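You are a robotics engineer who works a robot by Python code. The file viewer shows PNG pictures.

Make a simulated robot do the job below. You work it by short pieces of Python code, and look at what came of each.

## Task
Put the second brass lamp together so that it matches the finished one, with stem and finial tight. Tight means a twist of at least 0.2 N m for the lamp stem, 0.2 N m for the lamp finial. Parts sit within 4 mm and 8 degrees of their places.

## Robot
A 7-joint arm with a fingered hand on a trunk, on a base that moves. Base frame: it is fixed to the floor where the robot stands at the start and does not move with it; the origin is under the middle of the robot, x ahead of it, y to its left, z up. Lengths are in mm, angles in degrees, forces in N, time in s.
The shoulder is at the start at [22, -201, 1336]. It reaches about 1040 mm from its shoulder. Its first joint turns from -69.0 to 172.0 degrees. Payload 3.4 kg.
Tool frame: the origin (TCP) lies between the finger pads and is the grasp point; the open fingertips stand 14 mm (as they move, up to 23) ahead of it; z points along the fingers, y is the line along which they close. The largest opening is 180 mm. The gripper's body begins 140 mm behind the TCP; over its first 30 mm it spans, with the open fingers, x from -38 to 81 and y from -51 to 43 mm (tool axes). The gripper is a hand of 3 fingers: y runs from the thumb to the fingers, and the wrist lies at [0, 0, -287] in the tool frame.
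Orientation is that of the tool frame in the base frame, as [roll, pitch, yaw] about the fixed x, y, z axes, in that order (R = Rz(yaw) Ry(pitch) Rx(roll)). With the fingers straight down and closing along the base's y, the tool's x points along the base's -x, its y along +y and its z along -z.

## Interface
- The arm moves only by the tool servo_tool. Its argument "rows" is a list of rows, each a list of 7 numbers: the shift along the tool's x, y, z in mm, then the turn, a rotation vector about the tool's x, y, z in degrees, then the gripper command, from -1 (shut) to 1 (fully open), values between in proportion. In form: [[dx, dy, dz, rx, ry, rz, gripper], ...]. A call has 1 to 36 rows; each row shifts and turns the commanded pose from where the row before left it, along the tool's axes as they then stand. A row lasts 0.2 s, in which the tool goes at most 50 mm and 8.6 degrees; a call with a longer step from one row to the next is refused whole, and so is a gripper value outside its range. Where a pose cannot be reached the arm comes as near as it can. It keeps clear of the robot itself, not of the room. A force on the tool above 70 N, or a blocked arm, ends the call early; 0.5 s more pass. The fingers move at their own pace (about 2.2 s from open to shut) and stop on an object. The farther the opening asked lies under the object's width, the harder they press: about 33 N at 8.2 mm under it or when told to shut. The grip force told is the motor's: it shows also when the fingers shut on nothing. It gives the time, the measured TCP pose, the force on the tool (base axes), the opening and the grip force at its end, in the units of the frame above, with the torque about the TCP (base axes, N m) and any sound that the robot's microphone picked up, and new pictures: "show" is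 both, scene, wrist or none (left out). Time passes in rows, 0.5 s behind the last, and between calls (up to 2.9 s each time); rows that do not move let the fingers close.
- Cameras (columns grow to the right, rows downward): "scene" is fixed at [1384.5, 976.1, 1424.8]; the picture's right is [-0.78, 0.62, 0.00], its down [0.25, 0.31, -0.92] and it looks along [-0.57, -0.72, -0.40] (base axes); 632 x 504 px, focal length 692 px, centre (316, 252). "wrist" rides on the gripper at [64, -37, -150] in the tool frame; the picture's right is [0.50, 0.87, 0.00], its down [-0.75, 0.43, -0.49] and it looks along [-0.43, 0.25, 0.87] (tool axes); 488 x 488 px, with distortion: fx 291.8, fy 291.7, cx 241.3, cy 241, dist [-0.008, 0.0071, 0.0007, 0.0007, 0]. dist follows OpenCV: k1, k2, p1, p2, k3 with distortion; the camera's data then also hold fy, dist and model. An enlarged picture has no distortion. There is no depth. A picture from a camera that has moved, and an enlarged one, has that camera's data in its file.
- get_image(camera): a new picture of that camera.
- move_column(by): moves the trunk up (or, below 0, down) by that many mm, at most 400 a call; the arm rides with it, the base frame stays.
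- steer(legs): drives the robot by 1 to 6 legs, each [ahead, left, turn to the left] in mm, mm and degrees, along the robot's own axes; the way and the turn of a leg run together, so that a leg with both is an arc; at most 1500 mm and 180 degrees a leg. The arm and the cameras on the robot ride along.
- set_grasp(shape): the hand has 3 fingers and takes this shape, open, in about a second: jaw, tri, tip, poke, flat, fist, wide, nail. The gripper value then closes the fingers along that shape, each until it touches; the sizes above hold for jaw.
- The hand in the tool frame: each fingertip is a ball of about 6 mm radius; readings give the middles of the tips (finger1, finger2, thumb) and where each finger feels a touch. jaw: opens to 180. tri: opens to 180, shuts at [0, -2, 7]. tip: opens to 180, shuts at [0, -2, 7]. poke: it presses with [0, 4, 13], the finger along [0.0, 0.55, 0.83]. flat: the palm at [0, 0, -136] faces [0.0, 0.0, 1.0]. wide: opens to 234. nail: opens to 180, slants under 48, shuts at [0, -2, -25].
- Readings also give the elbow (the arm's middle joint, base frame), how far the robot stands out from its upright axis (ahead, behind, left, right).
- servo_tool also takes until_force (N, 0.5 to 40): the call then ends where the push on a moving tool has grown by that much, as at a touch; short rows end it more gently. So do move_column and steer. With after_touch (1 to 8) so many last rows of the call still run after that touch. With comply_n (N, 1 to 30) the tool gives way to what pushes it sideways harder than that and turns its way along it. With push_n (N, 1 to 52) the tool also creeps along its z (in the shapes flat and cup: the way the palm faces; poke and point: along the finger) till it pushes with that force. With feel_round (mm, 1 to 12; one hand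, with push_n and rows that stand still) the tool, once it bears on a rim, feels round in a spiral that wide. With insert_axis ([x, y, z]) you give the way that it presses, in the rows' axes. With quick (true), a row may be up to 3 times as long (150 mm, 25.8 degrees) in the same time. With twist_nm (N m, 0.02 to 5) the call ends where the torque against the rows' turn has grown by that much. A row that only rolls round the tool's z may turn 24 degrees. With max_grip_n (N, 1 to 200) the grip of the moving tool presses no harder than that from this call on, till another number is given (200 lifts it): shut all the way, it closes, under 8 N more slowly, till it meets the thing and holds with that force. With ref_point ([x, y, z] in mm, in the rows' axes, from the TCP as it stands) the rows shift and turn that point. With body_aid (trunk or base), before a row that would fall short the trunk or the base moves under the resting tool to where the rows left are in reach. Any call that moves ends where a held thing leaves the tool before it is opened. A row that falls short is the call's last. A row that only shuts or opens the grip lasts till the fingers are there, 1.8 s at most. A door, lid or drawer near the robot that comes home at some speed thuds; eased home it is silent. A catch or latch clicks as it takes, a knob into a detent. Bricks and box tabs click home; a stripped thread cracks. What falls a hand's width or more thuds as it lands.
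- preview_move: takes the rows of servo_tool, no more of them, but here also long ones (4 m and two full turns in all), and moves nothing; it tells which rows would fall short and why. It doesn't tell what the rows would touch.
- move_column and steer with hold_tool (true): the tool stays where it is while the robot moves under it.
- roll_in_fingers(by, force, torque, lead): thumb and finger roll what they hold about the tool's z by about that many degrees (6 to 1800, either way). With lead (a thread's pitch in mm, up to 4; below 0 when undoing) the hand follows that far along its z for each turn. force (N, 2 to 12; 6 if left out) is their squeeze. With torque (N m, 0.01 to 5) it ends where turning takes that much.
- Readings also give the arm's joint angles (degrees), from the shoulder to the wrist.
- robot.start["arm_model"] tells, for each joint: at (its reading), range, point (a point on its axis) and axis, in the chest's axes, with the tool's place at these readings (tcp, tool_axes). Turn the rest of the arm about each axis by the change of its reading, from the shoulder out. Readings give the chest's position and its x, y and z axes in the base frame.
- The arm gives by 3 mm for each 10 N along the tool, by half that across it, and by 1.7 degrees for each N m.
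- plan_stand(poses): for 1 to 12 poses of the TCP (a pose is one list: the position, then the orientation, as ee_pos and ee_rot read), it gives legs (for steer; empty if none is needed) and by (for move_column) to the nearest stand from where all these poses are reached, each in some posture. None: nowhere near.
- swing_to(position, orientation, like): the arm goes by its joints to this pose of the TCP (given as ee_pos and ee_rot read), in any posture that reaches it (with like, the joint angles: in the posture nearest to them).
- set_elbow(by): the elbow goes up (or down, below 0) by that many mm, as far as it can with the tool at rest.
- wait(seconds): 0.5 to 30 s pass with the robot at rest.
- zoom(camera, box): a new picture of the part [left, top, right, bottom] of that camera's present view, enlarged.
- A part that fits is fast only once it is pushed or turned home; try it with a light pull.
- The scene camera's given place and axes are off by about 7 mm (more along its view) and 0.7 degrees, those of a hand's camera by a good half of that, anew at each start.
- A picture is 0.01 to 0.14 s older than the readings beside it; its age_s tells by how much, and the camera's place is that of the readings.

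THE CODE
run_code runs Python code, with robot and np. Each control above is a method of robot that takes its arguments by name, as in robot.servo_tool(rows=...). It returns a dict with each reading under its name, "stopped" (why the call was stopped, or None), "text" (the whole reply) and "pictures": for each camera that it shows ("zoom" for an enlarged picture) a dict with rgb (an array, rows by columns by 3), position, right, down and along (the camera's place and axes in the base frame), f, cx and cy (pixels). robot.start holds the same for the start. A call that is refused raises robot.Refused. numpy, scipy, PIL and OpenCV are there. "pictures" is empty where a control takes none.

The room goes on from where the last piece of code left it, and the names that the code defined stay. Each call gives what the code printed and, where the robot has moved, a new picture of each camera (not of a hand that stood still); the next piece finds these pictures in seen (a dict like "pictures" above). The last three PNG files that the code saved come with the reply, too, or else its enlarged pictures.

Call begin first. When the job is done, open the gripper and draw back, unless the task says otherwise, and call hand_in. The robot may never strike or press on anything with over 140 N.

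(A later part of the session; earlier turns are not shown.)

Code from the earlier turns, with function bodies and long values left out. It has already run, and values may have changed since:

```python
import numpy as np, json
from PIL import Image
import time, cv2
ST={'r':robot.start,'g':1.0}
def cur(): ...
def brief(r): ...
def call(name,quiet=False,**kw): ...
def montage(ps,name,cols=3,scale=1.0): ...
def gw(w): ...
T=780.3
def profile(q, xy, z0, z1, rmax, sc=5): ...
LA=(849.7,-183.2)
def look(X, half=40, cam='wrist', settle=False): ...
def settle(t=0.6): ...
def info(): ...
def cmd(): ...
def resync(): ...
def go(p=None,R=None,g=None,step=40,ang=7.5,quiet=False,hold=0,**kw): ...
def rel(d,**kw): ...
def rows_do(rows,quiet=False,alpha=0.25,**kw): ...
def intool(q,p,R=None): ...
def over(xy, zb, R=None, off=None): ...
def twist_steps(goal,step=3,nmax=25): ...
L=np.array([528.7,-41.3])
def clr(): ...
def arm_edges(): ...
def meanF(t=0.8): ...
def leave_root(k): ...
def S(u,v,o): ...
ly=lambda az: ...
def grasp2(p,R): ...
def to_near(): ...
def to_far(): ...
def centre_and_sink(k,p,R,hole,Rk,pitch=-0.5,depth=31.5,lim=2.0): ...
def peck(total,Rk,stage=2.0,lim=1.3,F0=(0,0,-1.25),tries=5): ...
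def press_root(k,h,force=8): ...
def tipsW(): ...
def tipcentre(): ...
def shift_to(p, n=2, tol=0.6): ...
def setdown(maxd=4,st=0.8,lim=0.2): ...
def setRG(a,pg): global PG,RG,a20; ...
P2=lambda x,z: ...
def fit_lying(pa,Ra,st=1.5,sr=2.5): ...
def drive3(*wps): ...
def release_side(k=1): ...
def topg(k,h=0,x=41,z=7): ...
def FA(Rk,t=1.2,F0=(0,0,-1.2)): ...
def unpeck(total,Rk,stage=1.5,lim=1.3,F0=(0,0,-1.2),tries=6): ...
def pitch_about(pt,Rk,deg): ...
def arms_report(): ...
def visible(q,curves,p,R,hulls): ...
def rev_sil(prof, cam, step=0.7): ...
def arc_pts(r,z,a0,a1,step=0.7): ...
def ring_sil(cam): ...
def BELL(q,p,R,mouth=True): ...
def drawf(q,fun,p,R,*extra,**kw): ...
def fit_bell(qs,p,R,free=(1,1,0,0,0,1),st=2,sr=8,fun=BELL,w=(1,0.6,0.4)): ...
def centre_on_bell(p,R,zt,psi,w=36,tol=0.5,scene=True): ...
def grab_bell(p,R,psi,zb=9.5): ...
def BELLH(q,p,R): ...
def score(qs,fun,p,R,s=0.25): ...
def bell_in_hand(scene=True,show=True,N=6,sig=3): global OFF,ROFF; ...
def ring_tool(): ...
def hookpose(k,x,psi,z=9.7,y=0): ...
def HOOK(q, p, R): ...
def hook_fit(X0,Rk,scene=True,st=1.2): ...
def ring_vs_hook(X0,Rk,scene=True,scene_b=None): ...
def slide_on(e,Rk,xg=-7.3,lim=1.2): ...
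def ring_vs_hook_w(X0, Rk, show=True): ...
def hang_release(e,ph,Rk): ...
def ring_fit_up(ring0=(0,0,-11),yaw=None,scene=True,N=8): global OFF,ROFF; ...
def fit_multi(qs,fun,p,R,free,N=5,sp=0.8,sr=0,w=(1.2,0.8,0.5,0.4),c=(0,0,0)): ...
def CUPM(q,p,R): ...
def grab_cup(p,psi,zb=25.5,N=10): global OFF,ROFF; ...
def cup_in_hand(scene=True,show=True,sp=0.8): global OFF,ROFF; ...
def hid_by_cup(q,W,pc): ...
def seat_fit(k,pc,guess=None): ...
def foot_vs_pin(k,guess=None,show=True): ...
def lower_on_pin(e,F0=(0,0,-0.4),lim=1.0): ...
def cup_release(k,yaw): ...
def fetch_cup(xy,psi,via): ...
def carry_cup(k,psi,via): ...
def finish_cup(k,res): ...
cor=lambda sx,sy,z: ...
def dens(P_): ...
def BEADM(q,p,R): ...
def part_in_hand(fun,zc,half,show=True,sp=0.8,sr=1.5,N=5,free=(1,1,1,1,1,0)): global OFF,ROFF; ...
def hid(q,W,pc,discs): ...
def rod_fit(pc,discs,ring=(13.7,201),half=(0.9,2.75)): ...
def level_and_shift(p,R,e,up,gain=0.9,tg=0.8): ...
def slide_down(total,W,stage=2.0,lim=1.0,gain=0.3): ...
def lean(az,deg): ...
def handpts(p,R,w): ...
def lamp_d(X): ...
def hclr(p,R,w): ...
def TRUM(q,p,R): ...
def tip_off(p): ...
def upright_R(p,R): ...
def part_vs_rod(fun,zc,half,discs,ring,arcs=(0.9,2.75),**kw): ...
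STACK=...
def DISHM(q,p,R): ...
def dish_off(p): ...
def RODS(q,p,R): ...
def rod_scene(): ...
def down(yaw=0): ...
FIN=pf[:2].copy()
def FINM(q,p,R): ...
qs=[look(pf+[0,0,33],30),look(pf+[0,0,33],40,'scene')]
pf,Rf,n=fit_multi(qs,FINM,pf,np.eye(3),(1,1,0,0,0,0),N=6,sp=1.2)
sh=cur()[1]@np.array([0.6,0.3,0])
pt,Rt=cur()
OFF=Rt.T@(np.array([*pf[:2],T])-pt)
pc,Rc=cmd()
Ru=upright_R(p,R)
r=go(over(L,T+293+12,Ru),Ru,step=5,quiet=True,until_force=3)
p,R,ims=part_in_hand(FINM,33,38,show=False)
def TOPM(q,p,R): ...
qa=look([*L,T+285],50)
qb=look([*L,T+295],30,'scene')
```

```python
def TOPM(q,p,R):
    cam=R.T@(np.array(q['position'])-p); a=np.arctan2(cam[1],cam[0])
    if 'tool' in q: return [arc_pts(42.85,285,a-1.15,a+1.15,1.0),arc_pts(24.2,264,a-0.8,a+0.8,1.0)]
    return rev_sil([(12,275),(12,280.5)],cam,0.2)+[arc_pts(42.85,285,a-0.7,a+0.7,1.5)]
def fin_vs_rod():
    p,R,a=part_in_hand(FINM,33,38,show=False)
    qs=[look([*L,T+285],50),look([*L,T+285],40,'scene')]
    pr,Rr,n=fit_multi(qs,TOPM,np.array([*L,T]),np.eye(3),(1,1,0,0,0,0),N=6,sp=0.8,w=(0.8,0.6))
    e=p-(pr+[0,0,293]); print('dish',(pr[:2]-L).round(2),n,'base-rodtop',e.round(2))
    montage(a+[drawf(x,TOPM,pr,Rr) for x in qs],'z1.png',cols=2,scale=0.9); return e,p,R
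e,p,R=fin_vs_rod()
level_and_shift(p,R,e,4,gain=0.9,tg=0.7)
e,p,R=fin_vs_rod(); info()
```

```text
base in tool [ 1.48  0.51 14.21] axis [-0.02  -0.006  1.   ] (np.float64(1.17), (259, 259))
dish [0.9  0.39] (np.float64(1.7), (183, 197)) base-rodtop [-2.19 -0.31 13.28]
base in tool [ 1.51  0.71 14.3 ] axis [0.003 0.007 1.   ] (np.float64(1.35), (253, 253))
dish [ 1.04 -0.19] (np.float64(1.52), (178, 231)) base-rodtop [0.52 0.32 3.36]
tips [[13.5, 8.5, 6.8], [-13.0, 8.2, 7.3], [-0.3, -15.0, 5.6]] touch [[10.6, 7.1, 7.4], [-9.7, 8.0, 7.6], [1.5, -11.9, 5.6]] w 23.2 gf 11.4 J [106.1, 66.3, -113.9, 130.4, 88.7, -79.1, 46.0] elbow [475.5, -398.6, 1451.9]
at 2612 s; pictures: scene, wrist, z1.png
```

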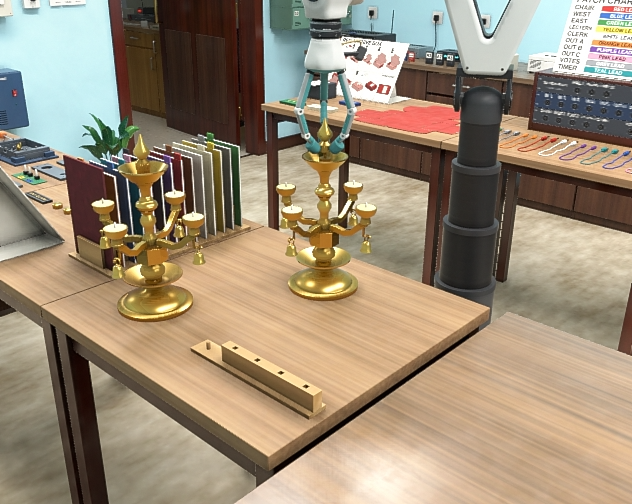

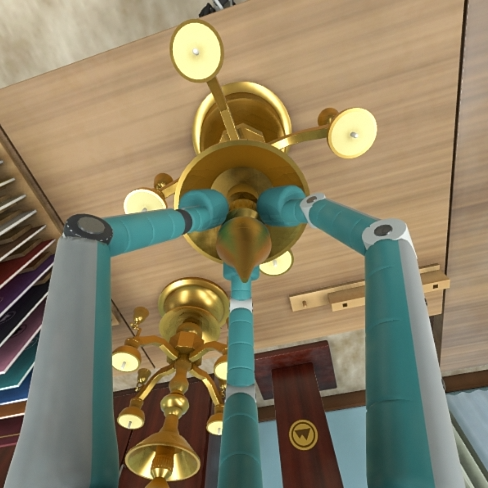

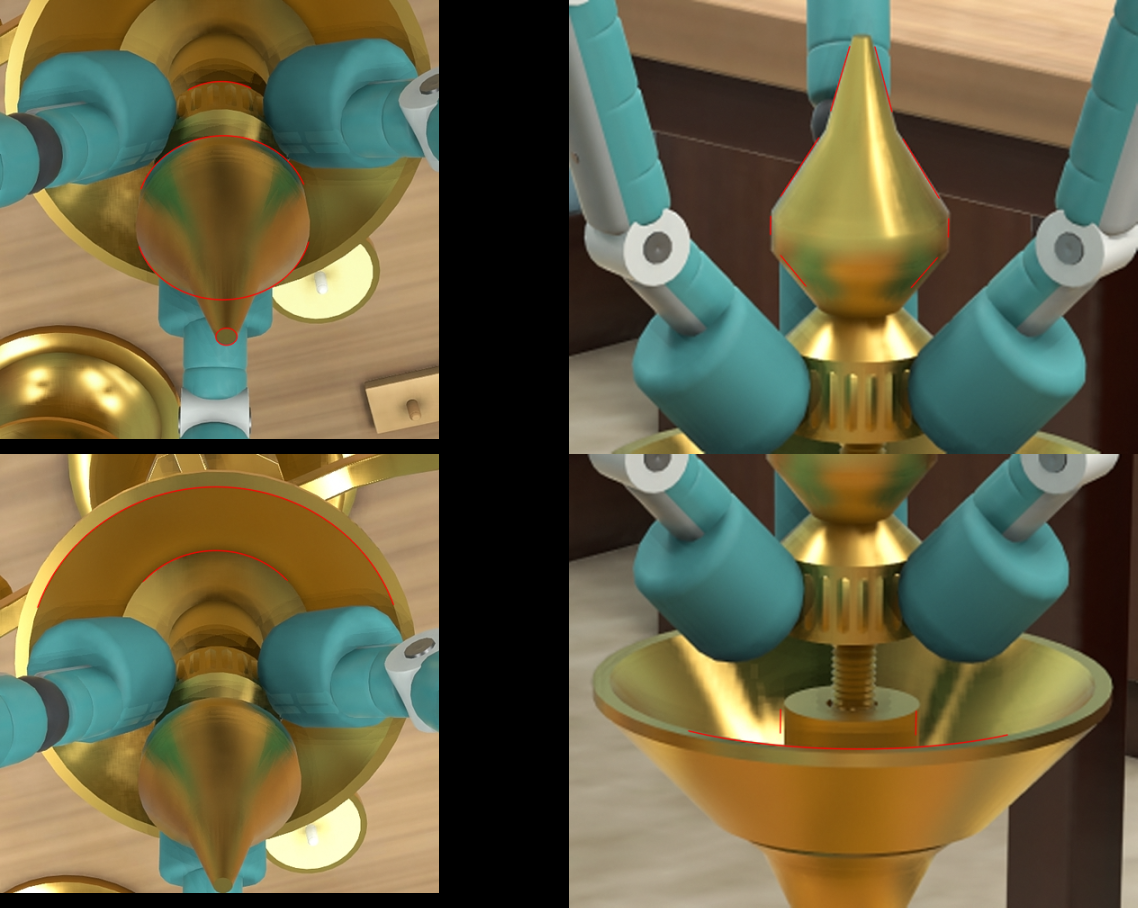

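```python
rel([-0.7,-0.1,0],alpha=0,quiet=True,hold=1)
d=slide_down(15,1.7,stage=1.2,lim=1.2)
pt,Rt=cur(); print((pt+Rt@OFF)-[*L,T]); info()
e,p,R=fin_vs_rod()
```

```text
1.2 [ 0.2  0.  -0.3]; 2.4 [-0.  -0.1 -0.2]; 3.6 [-0.2 -0.3 -0.1]; 4.8 [-0.2 -0.  -0.1]; 6.0 [-0.1  0.2 -0.2]; 7.2 [-0.  -0.2 -0.1]; 8.4 [ 0.   0.  -0.3]; 9.6 [ 0.  -0.2 -0.1]; 10.8 [-0.9  0.3  1.4]; STOP

[-2.42629589e-01 -3.07335945e-01  2.87198081e+02]
tips [[15.6, 8.5, 7.4], [-13.0, 7.3, 7.2], [-0.3, -15.0, 5.6]] touch [[12.3, 6.6, 6.4], [-8.2, 7.3, 7.1], [0.9, -10.2, 5.8]] w 23.4 gf 11.8 J [104.9, 66.3, -114.3, 130.3, 87.4, -78.2, 46.1] elbow [475.2, -398.0, 1446.8]
base in tool [ 1.38  0.9  14.93] axis [-0.003  0.002  1.   ] (np.float64(1.54), (262, 262))
dish [-0.14 -0.49] (np.float64(1.86), (170, 172)) base-rodtop [-0.03  0.26 -6.79]
at 2625 s; pictures: scene, wrist, z1.png
```

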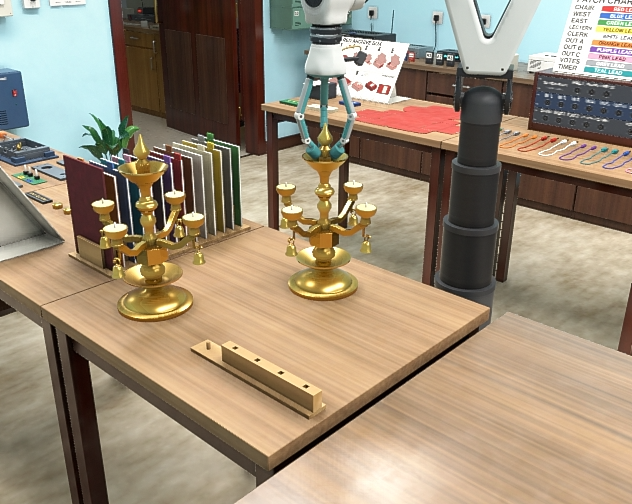

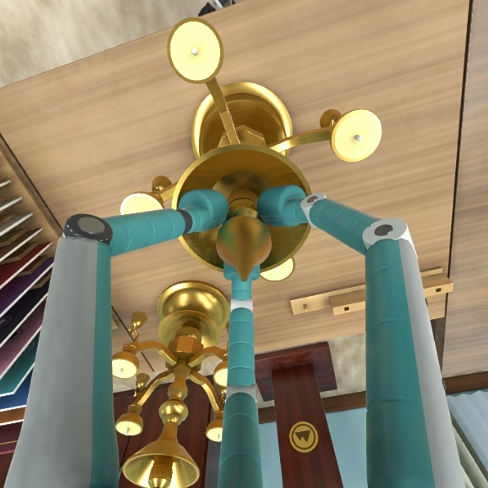

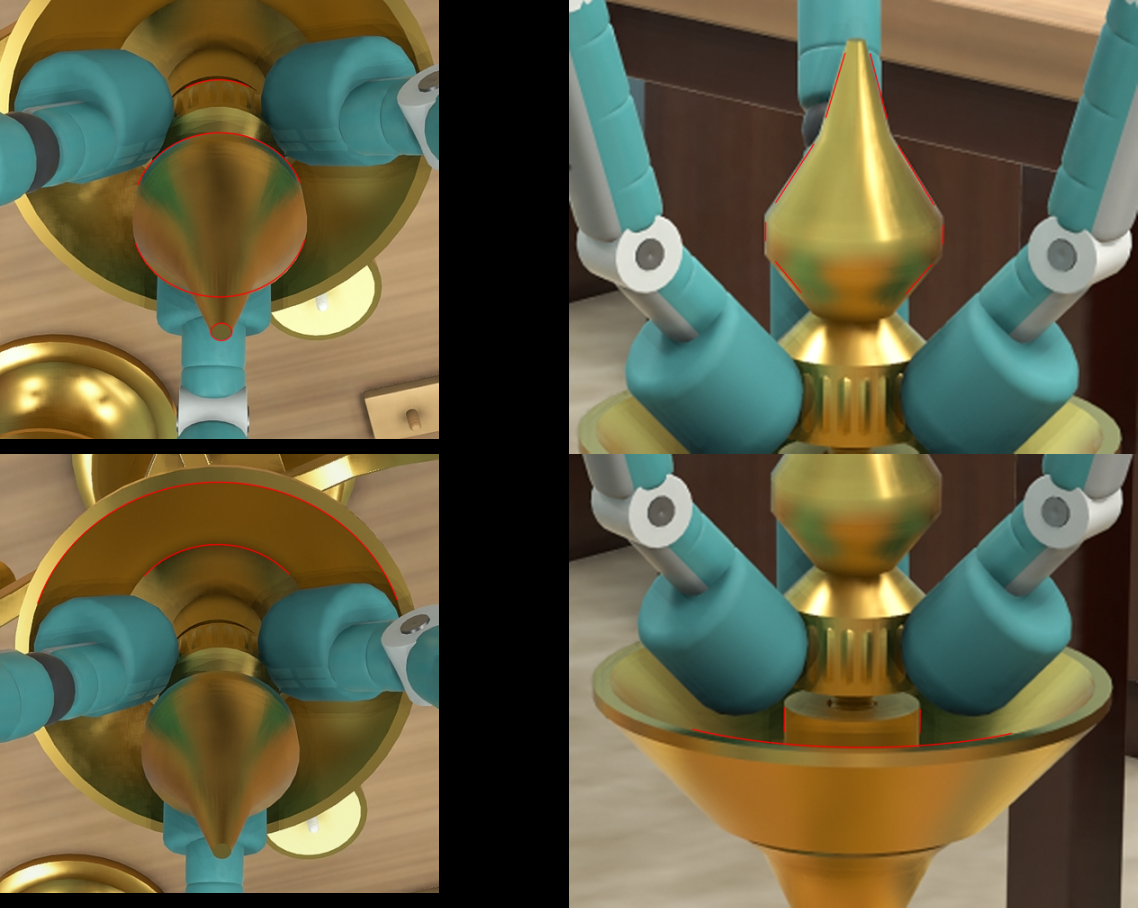

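```python
r=call('roll_in_fingers',by=400,force=7,torque=0.12,lead=1.25,quiet=True); print(r['text'][:900])
resync(); info()
pt,Rt=cur()
pf=np.array([*L,T+285.0]); qs=[look(pf+[0,0,33],38),look(pf+[0,0,33],40,'scene')]
pf,Rf,n=fit_multi(qs,FINM,pf,np.eye(3),(1,1,1,1,1,0),N=6,sp=1.0,sr=1.5,c=(0,0,33)); print(pf-[*L,T],Rf[:,2].round(3),n,intool(qs[0],pf,Rf)[0])
montage([drawf(x,FINM,pf,Rf) for x in qs]+[look([*L,T+288],25,'scene')['rgb']],'z1.png',cols=3,scale=0.75)
```

```text
time_s: 2652.0
ee_pos: [530.0, -42.2, 1080.4]
ee_rot: [-179.7, 0.3, 102.0]
contact_force: [-0.6, -0.2, -0.1]
mean force: [0.2, -0.01, -0.34]
ft_torque: [0.01, 0.02, -0.01]
width: 31.2
grasp_force: 0.1
shape: tip
fingertips: [[18.9, 11.2, 6.4], [-19.0, 11.1, 6.9], [0.8, -22.0, 6.7]]
joint angles: [67.8, 66.3, -71.8, 130.0, 81.8, -94.3, 85.0]
elbow: [469.4, -401.8, 1352.0]
trunk travel left (down, up): [-518.0, 24.0]
robot x, y, heading: [-3.1, -65.9, 34.9]
stands out: [509.0, 288.0, 263.0, 623.0]
chest position: [7.1, -71.1, 1411.5]
chest axes: [[0.8192, 0.5735, -0.0026], [-0.5735, 0.8192, 0.0051], [0.0051, -0.0027, 1.0]]
stops so far: 1
fingers rolled: 400.0
strokes: 4
tips [[18.9, 11.2, 6.4], [-19.0, 11.1, 6.9], [0.8, -22.0, 6.7]] touch None w 31.2 gf 0.1 J [67.8, 66.3, -71.8, 130.0, 81.8, -94.3, 85.0] elbow [469.4, -401.8, 1352.0]
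[ 7.96760115e-01 -1.68121279e-01  2.85844479e+02] [-0.005  0.008  1.   ] (np.float64(1.44), (285, 285)) [ 1.0744324   0.32492337 14.47213402]
at 2652 s; pictures: scene, wrist, z1.png
```

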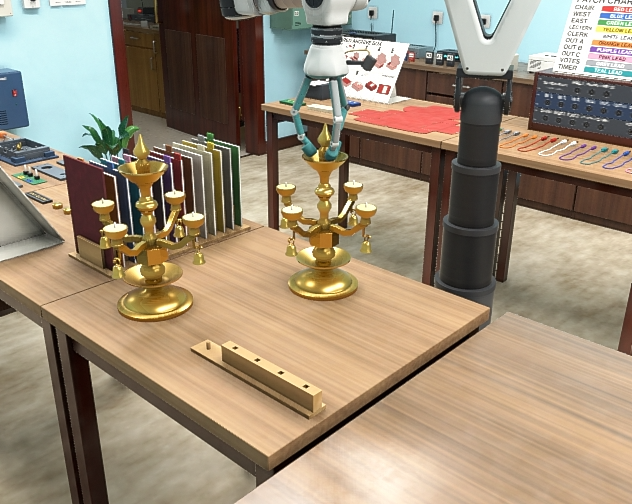

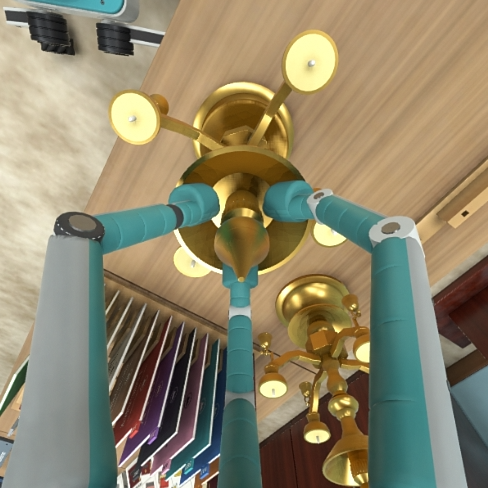

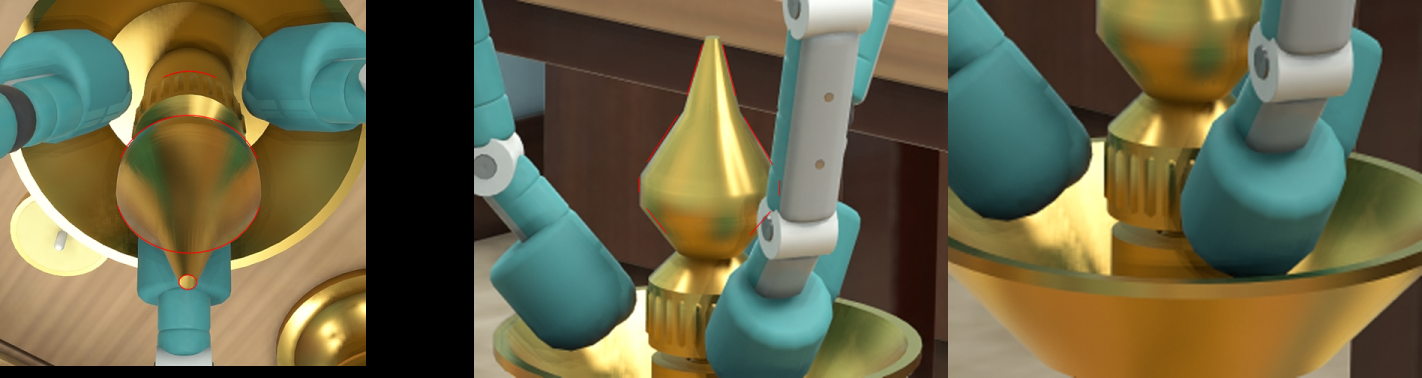

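```python
def fin_z(zg,show=True):
    pf=np.array([*L,T+zg]); qs=[look(pf+[0,0,33],38),look(pf+[0,0,33],40,'scene')]
    pf,Rf,n=fit_multi(qs,FINM,pf,np.eye(3),(1,1,1,1,1,0),N=6,sp=1.0,sr=1.5,c=(0,0,33)); o=intool(qs[0],pf,Rf)[0]
    print('finial',(pf-[*L,T]).round(2),Rf[:,2].round(3),n,'in tool',o.round(2))
    q=look([*L,T+315],42,'scene')
    if show: Image.fromarray(profile(q,L,T+272,T+356,28,10)).save('z1.png')
    return pf,o
def back_yaw(psi=-38):
    pc,Rc=cmd(); c=np.array([1.1,0.5,0]); Rn=down(psi); go(pc+Rc@c-Rn@c,Rn,ang=6,alpha=0,quiet=True,hold=2)
back_yaw(); settle(); pf,o=fin_z(285.2); info()
r=call('roll_in_fingers',by=720,force=7,torque=0.12,lead=1.25,quiet=True); print(r['stopped'], r['text'][-120:], r['ee_pos'],r['ee_rot'])
resync(); back_yaw(); settle(); info()
Image.open('z1.png').save('z0.png')
pf,o=fin_z(282.8)
Image.fromarray(np.hstack([np.array(Image.open('z0.png')),np.array(Image.open('z1.png'))])).save('z1.png')
import os; os.remove('z0.png')
```

```text
finial [  0.53   0.31 285.2 ] [-0.006  0.004  1.   ] (np.float64(1.52), (260, 260)) in tool [ 1.21  0.56 14.41]
tips [[15.2, 8.1, 7.4], [-12.6, 8.2, 6.3], [-0.2, -14.9, 5.8]] touch [[11.7, 5.7, 7.4], [-9.4, 6.9, 5.8], [1.4, -12.5, 6.2]] w 22.8 gf 11.7 J [67.6, 66.5, -71.7, 130.0, 81.6, -94.0, 45.2] elbow [470.4, -399.4, 1352.4]
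None 92, 0.5735, -0.0026], [-0.5734, 0.8192, 0.005], [0.0051, -0.0026, 1.0]]
stops so far: 1
fingers rolled: 720.0
strokes: 6 [528.2, -41.1, 1077.9] [-179.6, 0.1, 141.5]
tips [[13.3, 7.7, 6.8], [-13.2, 8.1, 6.6], [0.2, -17.4, 5.3]] touch [[10.8, 5.9, 7.0], [-9.6, 6.9, 6.9], [1.0, -12.7, 6.5]] w 22.7 gf 11.9 J [47.6, 61.1, -48.8, 130.0, 76.4, -104.2, 43.0] elbow [457.3, -389.4, 1287.8]
finial [ 5.3000e-01 -1.5000e-01  2.8293e+02] [-0.016  0.002  1.   ] (np.float64(1.5), (216, 216)) in tool [ 0.28  0.02 12.94]
at 2705 s; pictures: scene, wrist, z1.png
```

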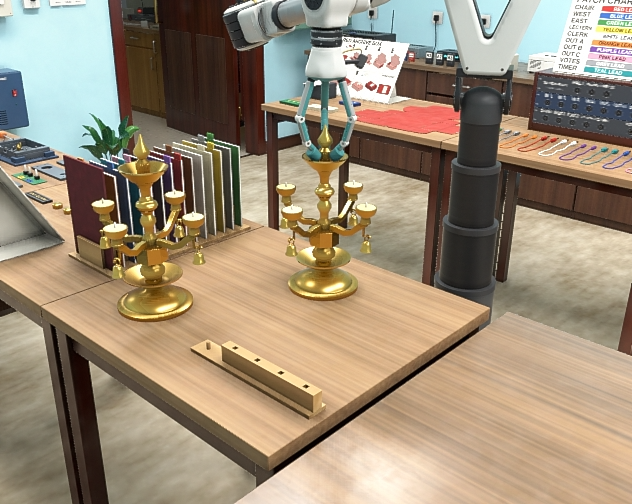

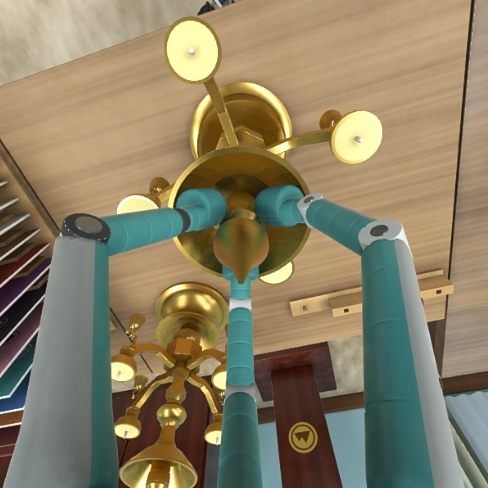

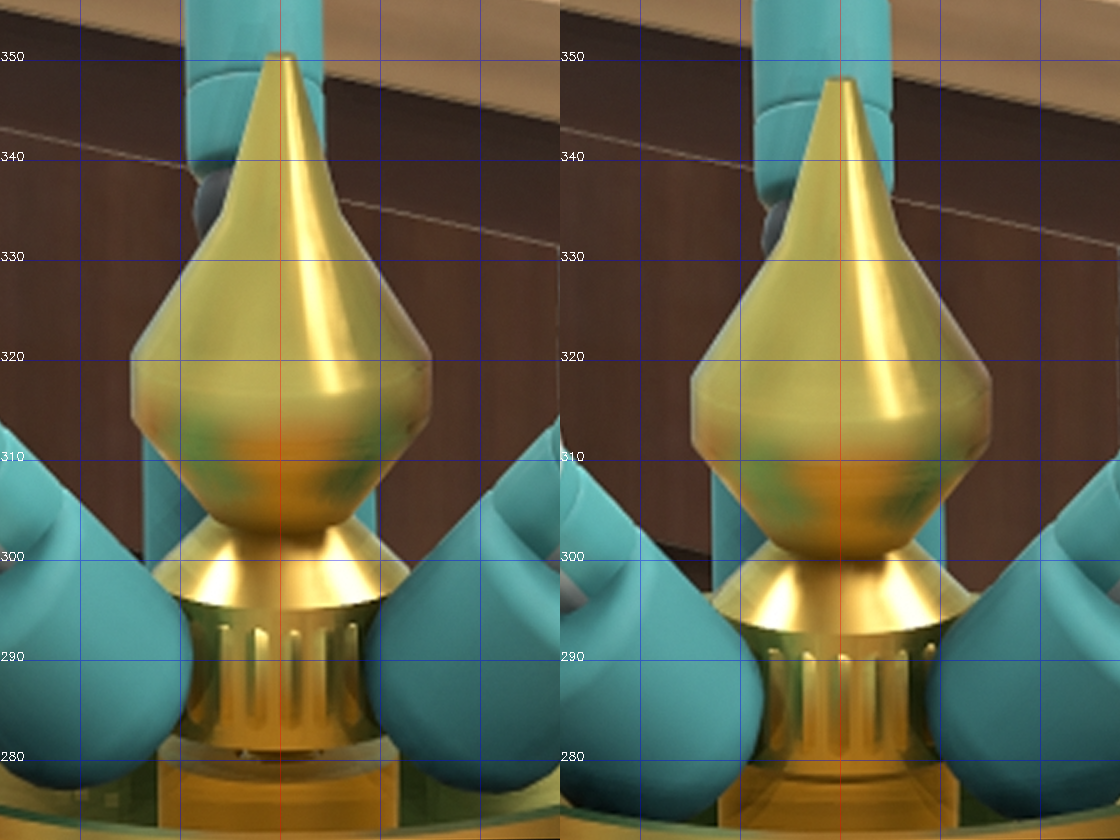

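```python
go(g=gw(33),hold=3,quiet=True,alpha=0); info()
r=call('set_elbow',by=90,quiet=True); print(r['elbow'],r['joint angles'],r['ee_pos'],r['ee_rot'],r['contact_force']); resync()
go(None,down(-38),alpha=0,quiet=True,hold=2); settle()
pf,o=fin_z(282.6,False)
sh=cur()[1]@(o-np.array([1.2,0.55,15.0])); print(sh); rel(sh,step=1,alpha=0,quiet=True,hold=2); settle()
pf,o=fin_z(282.6); info(); print(clr())
```

```text
tips [[19.3, 11.0, 6.8], [-19.5, 10.7, 7.1], [0.4, -22.1, 7.3]] touch None w 32.4 gf 0.0 J [47.6, 61.0, -48.7, 130.0, 76.4, -104.3, 43.1] elbow [457.3, -389.4, 1287.8]
[472.1, -401.0, 1380.6] [77.4, 67.3, -84.1, 130.0, 82.3, -89.1, 45.5] [529.8, -42.1, 1076.1] [-180.0, 0.2, 142.1] [-0.2, 0.6, 0.3]
finial [ 6.9000e-01 -1.1000e-01  2.8304e+02] [-0.017 -0.     1.   ] (np.float64(1.51), (245, 245)) in tool [ 0.57 -0.25 12.85]
[ 0.00918958 -1.01495675  2.15331629]
finial [  0.84   0.29 282.85] [-0.015 -0.     1.   ] (np.float64(1.49), (262, 262)) in tool [ 1.29  1.3  16.06]
tips [[19.3, 11.0, 6.8], [-19.5, 10.7, 7.1], [0.4, -22.1, 7.3]] touch None w 32.4 gf 0.0 J [77.6, 67.6, -83.8, 130.3, 82.6, -89.3, 45.4] elbow [470.8, -403.7, 1378.8]
(128, 'lamp')
at 2711 s; pictures: scene, wrist, z1.png
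```

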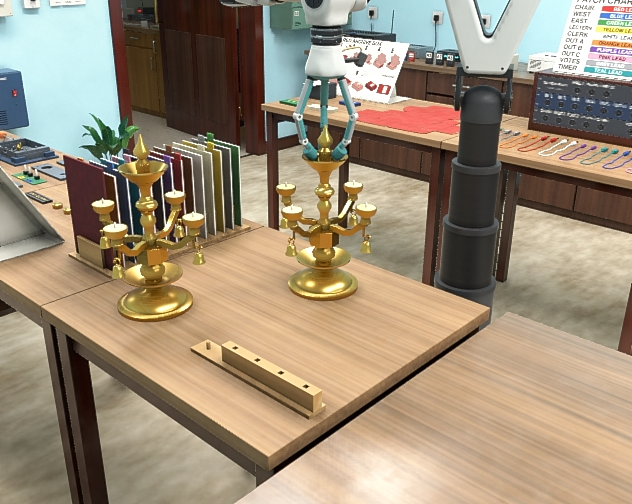

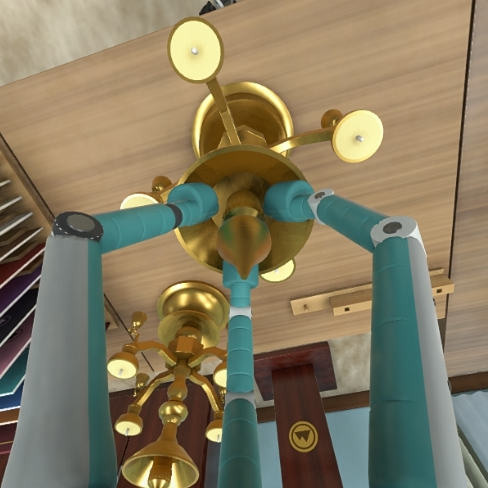

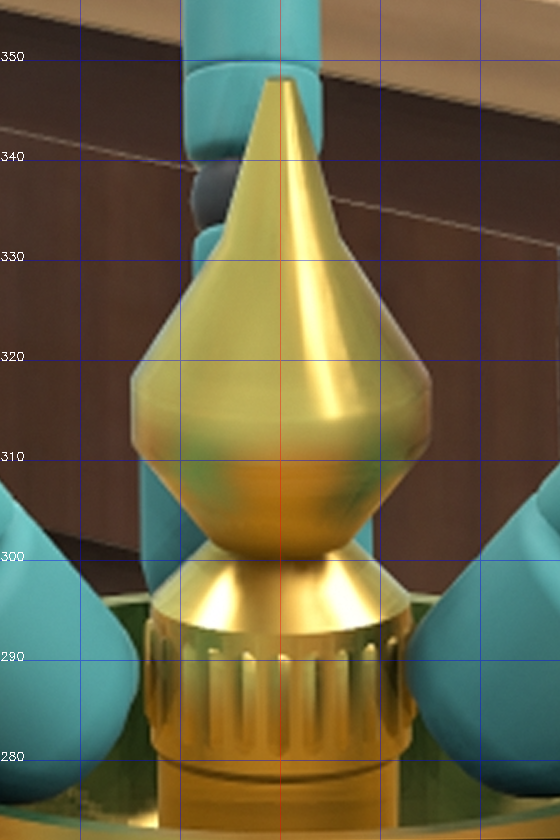

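```python
sh=cur()[1]@(o-np.array([1.2,0.6,15.3])); rel(sh*0.8,step=1,alpha=0,quiet=True,hold=2)
r=call('roll_in_fingers',by=720,force=7,torque=0.10,lead=1.25,quiet=True); print(r['stopped'],'|', r['text'][-220:], r['ee_pos'],r['ee_rot'],r['ft_torque'])
resync(); ST['g']=gw(32); info()
back_yaw(); settle(); info()
pf,o=fin_z(281.3)
```

```text
the twist at the wrist rose to the torque asked for | [8.2, -71.4, 1414.1]
chest axes: [[0.8192, 0.5735, -0.0025], [-0.5734, 0.8192, 0.0051], [0.005, -0.0027, 1.0]]
stops so far: 1
fingers rolled: 419.0
strokes: 5
stopped: the twist at the wrist rose to the torque asked for [529.3, -41.2, 1077.3] [-179.5, 0.7, 86.0] [0.0, -0.01, 0.01]
tips [[18.6, 11.0, 7.4], [-19.5, 10.7, 7.1], [0.3, -21.2, 7.6]] touch None w 29.9 gf 0.1 J [55.6, 63.4, -58.5, 129.3, 79.0, -100.0, 99.8] elbow [460.9, -394.4, 1316.2]
tips [[18.3, 11.3, 7.7], [-19.5, 10.7, 7.1], [-0.1, -23.5, 7.8]] touch None w 30.8 gf 0.1 J [56.3, 64.3, -59.7, 129.8, 78.4, -98.6, 43.8] elbow [462.7, -399.0, 1321.6]
finial [ 3.9000e-01 -6.0000e-02  2.8061e+02] [-0.014  0.001  1.   ] (np.float64(1.45), (272, 290)) in tool [ 1.63  0.05 14.45]
at 2753 s; pictures: scene, wrist, z1.png
```

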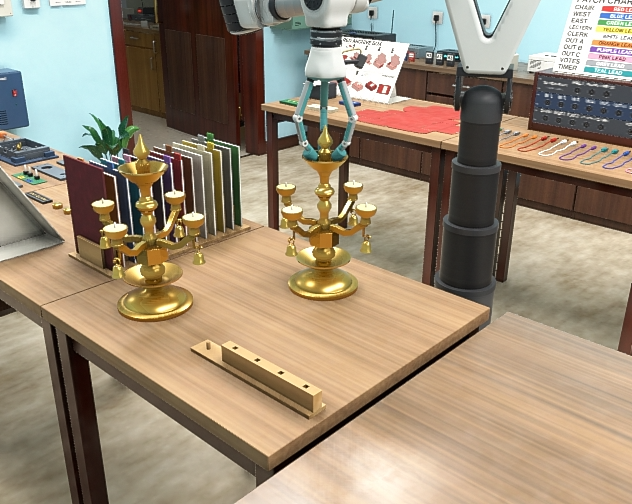

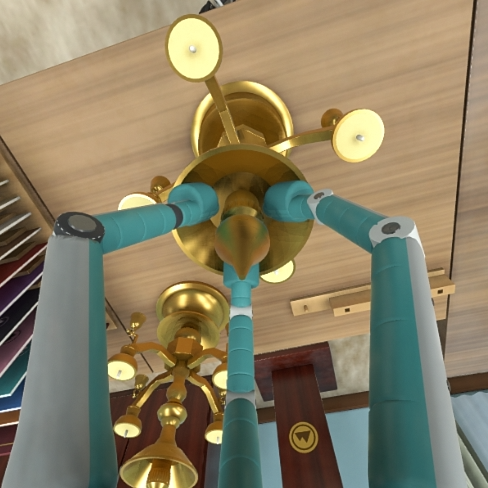

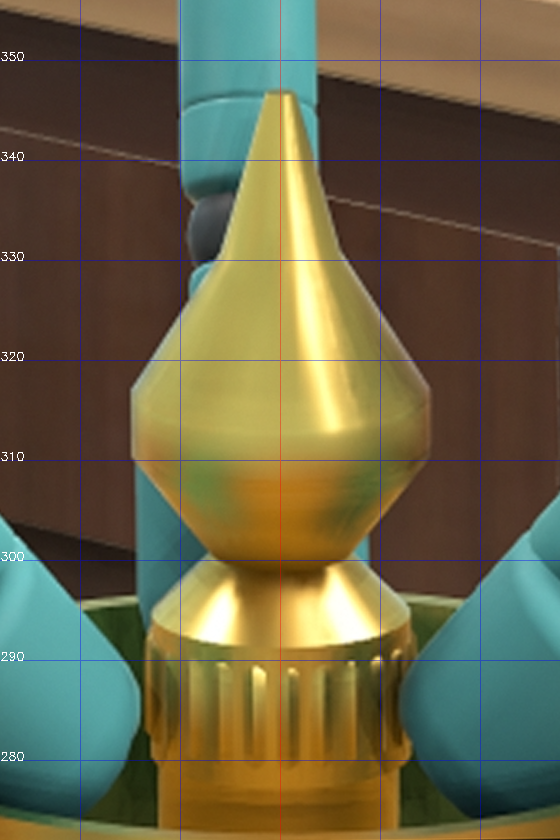

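```python
ref0=look([*L,T+120],150,'scene')
sh=cur()[1]@(o-np.array([1.2,0.6,15.2])); rel(sh*0.8,step=1,alpha=0,quiet=True,hold=2)
r=go(g=gw(15),hold=4,quiet=True,alpha=0,max_grip_n=12); print(meanF())
r=go(g=-1,hold=6,quiet=True,alpha=0,max_grip_n=40); brief(r); info(); print(meanF())
Tz0=np.mean([call('wait',seconds=0.5,quiet=True)['ft_torque'][2] for i in range(4)]); print('Tz0',Tz0)
twist_steps(0.29,step=3,nmax=16)
print([call('wait',seconds=0.5,quiet=True)['ft_torque'] for i in range(4)])
```

```text
[-1.19  0.66  0.01]
t 2757.8 pos [530.1, -41.8, 1077.7] rot [180.0, 0.1, 141.9] F [-1.3, 0.8, -0.5] T [0.02, 0.0, -0.07] w 22.3 gf 33.3   
tips [[12.9, 9.7, 6.9], [-12.1, 8.6, 7.0], [0.0, -14.9, 5.8]] touch [[11.3, 6.7, 6.6], [-9.8, 5.9, 5.6], [-0.6, -11.9, 5.9]] w 22.3 gf 33.3 J [56.2, 64.4, -59.7, 130.0, 78.4, -98.5, 44.0] elbow [464.0, -397.6, 1318.4]
[-1.57  1.12 -0.3 ]
Tz0 -0.09500000000000001
0 yaw 139.0 Tz -0.03 F [0.3, 0.1, 0.8] gf 32.9 w 22.3 
1 yaw 136.1 Tz -0.01 F [2.0, 1.2, 0.2] gf 33.3 w 23.0 
2 yaw 133.2 Tz 0.07 F [2.6, 0.5, 0.6] gf 33.2 w 22.9 
3 yaw 130.5 Tz 0.13 F [2.8, -0.3, -0.2] gf 33.3 w 22.6 
4 yaw 127.3 Tz 0.16 F [3.8, -1.2, -0.3] gf 33.2 w 22.8 
5 yaw 124.3 Tz 0.2 F [2.8, 0.1, 0.8] gf 32.9 w 22.5 
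6 yaw 121.5 Tz 0.22 F [1.8, 0.4, -0.7] gf 33.3 w 22.9 
7 yaw 118.3 Tz 0.23 F [2.1, 2.2, 0.0] gf 33.2 w 23.4 
8 yaw 115.3 Tz 0.26 F [3.1, 0.4, -0.1] gf 32.9 w 23.3 
9 yaw 112.5 Tz 0.29 F [3.3, 1.2, -1.1] gf 33.5 w 23.6 
[[0.0, 0.02, 0.29], [-0.01, -0.02, 0.21], [0.03, 0.03, 0.22], [0.01, -0.02, 0.19]]
at 2772 s; pictures: scene, wrist, 2867_zoom.png
```

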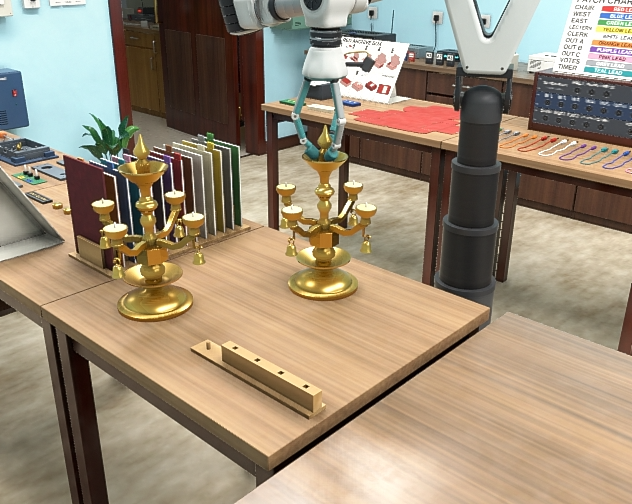

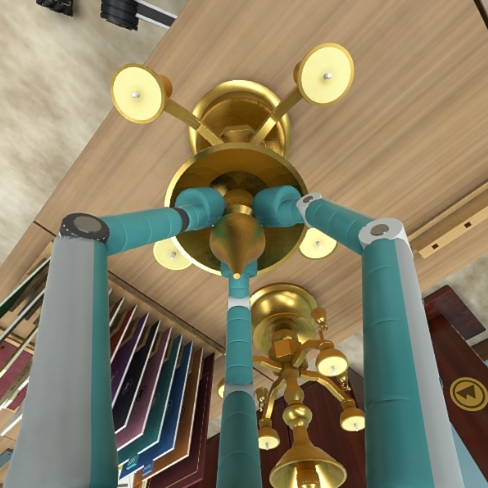

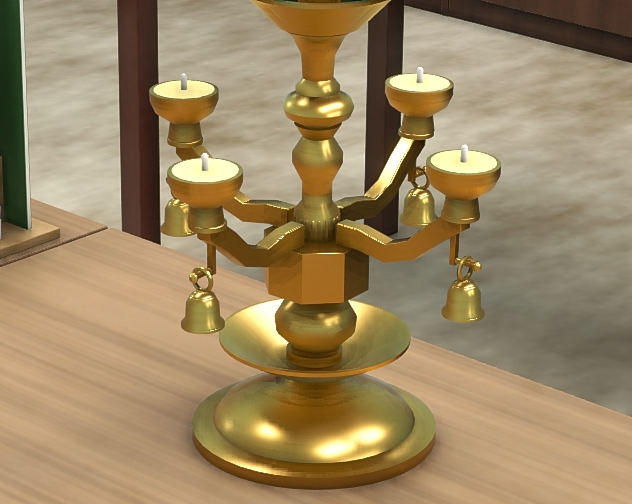

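```python
go(g=gw(32),hold=4,quiet=True,alpha=0); info(); print(meanF())
back_yaw(-18); settle()
pf,o=fin_z(281,False)
sh=cur()[1]@(o-np.array([1.0,0.5,15.2])); rel(sh*0.7,step=1,alpha=0,quiet=True,hold=2)
r=go(g=gw(15),hold=4,quiet=True,alpha=0,max_grip_n=12); F=meanF(); print(F)
r=go(g=-1,hold=5,quiet=True,alpha=0,max_grip_n=40); brief(r); info()
def ribs():
    q=look([*L,T+287],18,'scene'); return profile(q,L,T+276,T+296,16,12)
ims=[]; log=[]
for i in range(14):
    r=rows_do([[0,0,0,0,0,1.5,-1]]*2+[[0,0,0,0,0,0,-1]],quiet=True,alpha=0)
    im=ribs(); cv2.putText(im,'%.2f'%r['ft_torque'][2],(150,20),0,0.7,(255,255,255),2); ims.append(im)
    print(i,r['ee_rot'][2],r['ft_torque'][2],r['contact_force'],r.get('sound',''))
    if r['ft_torque'][2]>=0.30 or r['stopped']: break
print([call('wait',seconds=0.5,quiet=True)['ft_torque'][2] for i in range(3)])
montage(ims,'z1.png',cols=3)
```

```text
tips [[17.3, 8.8, 6.1], [-16.5, 7.6, 6.1], [-0.1, -20.0, 7.2]] touch None w 30.6 gf 0.1 J [56.1, 64.2, -59.4, 129.8, 78.4, -98.8, 73.8] elbow [463.0, -399.5, 1318.5]
[ 0.25  0.   -0.24]
finial [ -3.15  -1.83 280.91] [0.056 0.029 0.998] (np.float64(1.36), (245, 264)) in tool [ 5.16 -3.98 15.77]
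[ 1.13  0.19 -0.05]
t 2783.6 pos [527.2, -43.2, 1074.9] rot [-179.9, 0.0, 162.1] F [-1.1, -2.5, 0.5] T [0.01, -0.05, 0.08] w 23.2 gf 32.3   
tips [[13.8, 5.1, 5.5], [-13.7, 9.3, 6.6], [-0.5, -13.1, 5.4]] touch [[12.0, 4.7, 6.0], [-11.4, 7.3, 7.1], [0.3, -10.0, 4.8]] w 23.2 gf 32.3 J [56.8, 64.7, -60.6, 130.3, 78.6, -98.0, 24.1] elbow [463.8, -399.4, 1321.7]
0 159.3 0.23 [-0.7, -2.6, -0.2] 
1 156.6 0.25 [-0.2, -0.7, 0.1] 
2 153.5 0.3 [-0.5, -2.5, 0.8] 
[0.31, 0.32, 0.28]
at 2788 s; pictures: scene, wrist, z1.png
```

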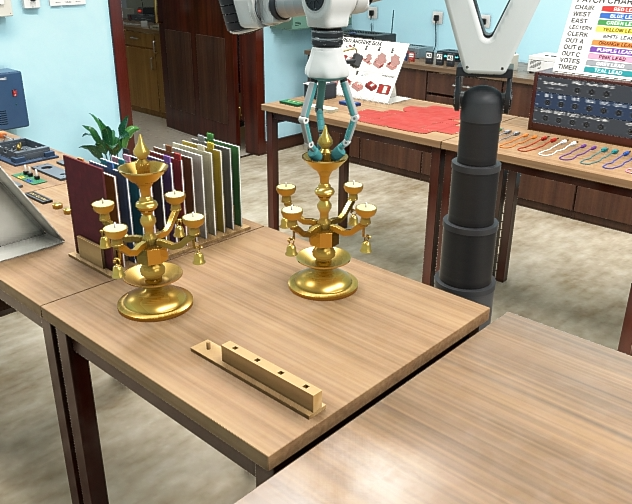

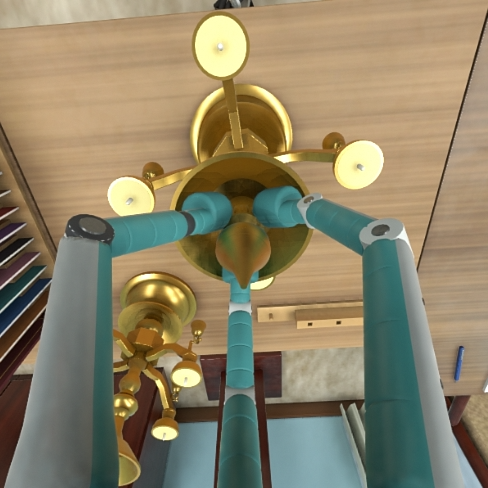

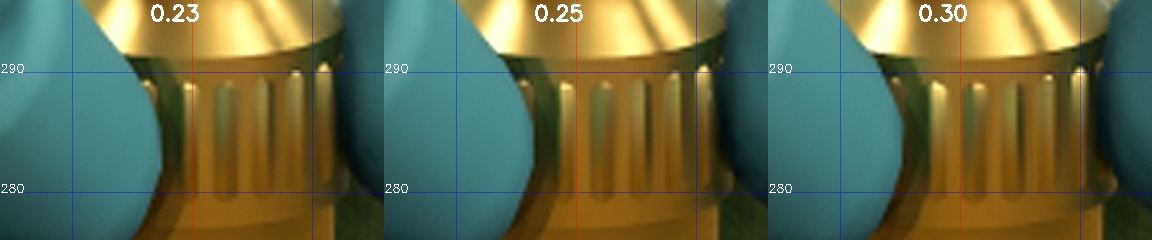

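```python
go(g=gw(36),hold=4,quiet=True,alpha=0); info(); print(meanF())
go(g=gw(44),hold=2,quiet=True,alpha=0); info(); print(meanF())
ref1=look([*L,T+120],150,'scene')
montage([ref0['rgb'],ref1['rgb']],'z2.png',cols=2)
pf,o=fin_z(281)
```

```text
tips [[20.7, 11.9, 6.5], [-21.7, 12.8, 6.7], [-0.1, -23.8, 6.8]] touch None w 36.8 gf 0.0 J [56.2, 64.8, -60.0, 130.6, 78.3, -98.0, 33.2] elbow [459.1, -399.7, 1320.8]
[ 0.17 -0.02  0.04]
tips [[25.9, 14.3, 7.3], [-24.3, 13.7, 6.7], [-0.3, -28.1, 7.2]] touch None w 44.8 gf 0.0 J [56.2, 64.8, -60.0, 130.6, 78.3, -98.0, 33.2] elbow [459.1, -399.7, 1320.8]
[0.18 0.25 0.31]
finial [5.7000e-01 1.5000e-01 2.8103e+02] [-0.017 -0.005  1.   ] (np.float64(1.39), (274, 274)) in tool [-0.9   2.08 13.57]
at 2792 s; pictures: scene, wrist, z2.png, z1.png
```

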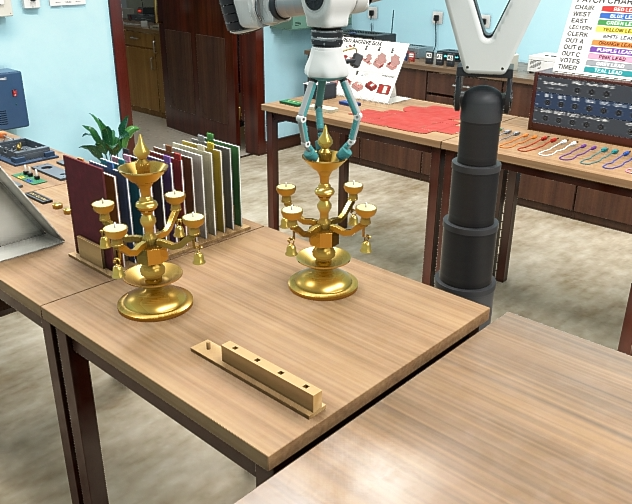

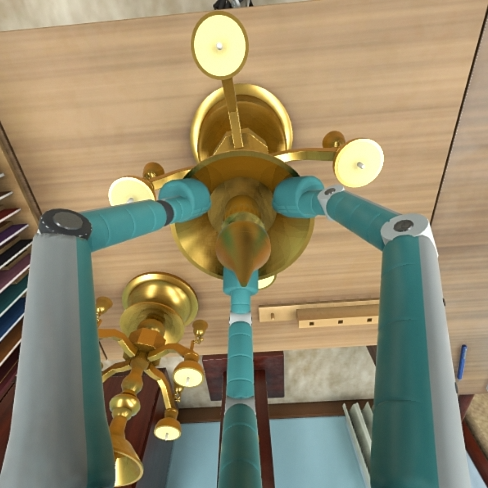

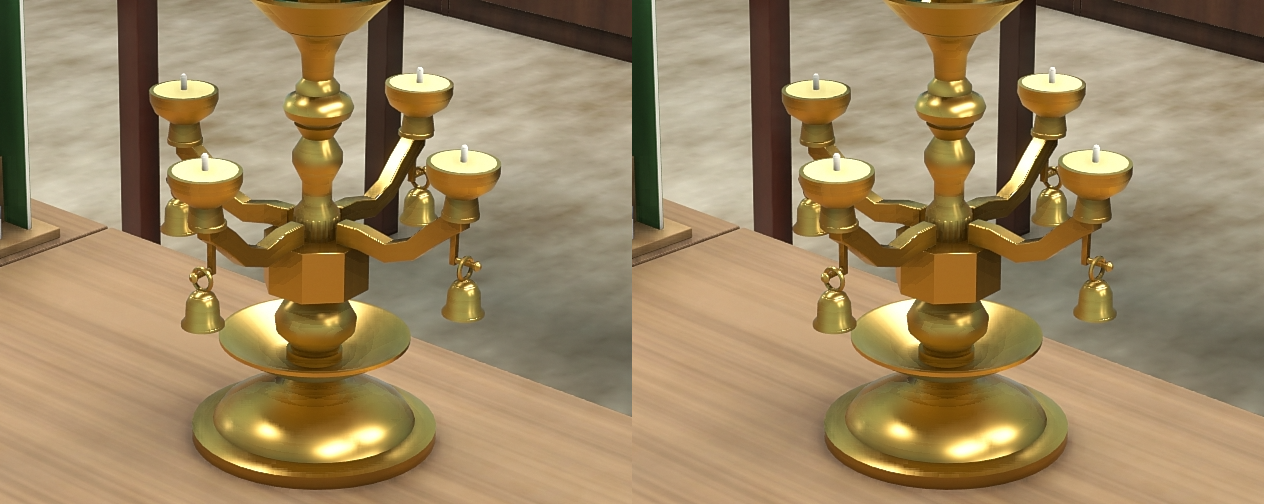

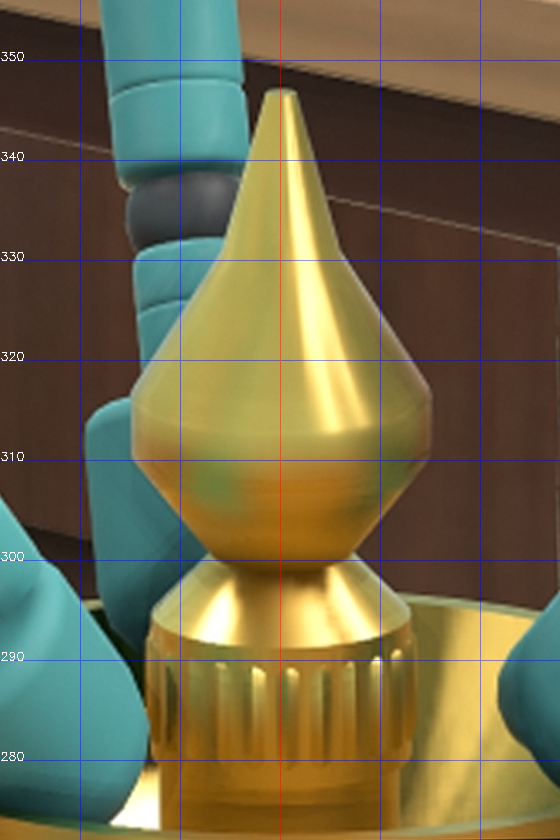

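```python
sh=cur()[1]@np.array([o[0]-0.8,o[1]-0.3,0]); rel(sh,step=1,alpha=0,quiet=True,hold=1)
r=rel([0,0,70],step=4,alpha=0,quiet=True,until_force=3); brief(r)
r=rel([0,0,50],step=12,quiet=True); brief(r); print(clr())
STACK.append((16,T+280,T+348))
qa=look([*L,T+175],190,'scene'); qb=look([*LA,T+175],190,'scene')
Image.fromarray(np.hstack([profile(qa,L,T-35,T+355,130,3),profile(qb,LA,T-35,T+355,130,3)])).save('z1.png')
arms_report()
```

```text
t 2797.2 pos [529.7, -42.3, 1146.7] rot [179.7, 0.1, 153.0] F [0.6, -0.7, -0.2] T [-0.01, 0.02, 0.0] w 44.8 gf 0.1   
t 2798.7 pos [528.5, -42.5, 1198.3] rot [179.7, 0.1, 153.0] F [0.8, -0.4, 0.4] T [0.03, 0.02, 0.03] w 44.8 gf 0.0   
(245, 'lamp')
hub by scene [6.48 8.2  4.74] [ 0.   0.  11.8] (303, 354)
0 [ 0.   0.  -0.4] [0.  1.  0.7] (383, 383)
1 [ 0.    0.   -0.04] [0.  1.1 1.4] (401, 401)
2 [0.   0.   0.23] [0.  1.2 1.3] (372, 372)
3 [ 0.    0.   -0.14] [0.  0.7 1.7] (287, 287)
at 2799 s; pictures: scene, wrist, z1.png
```

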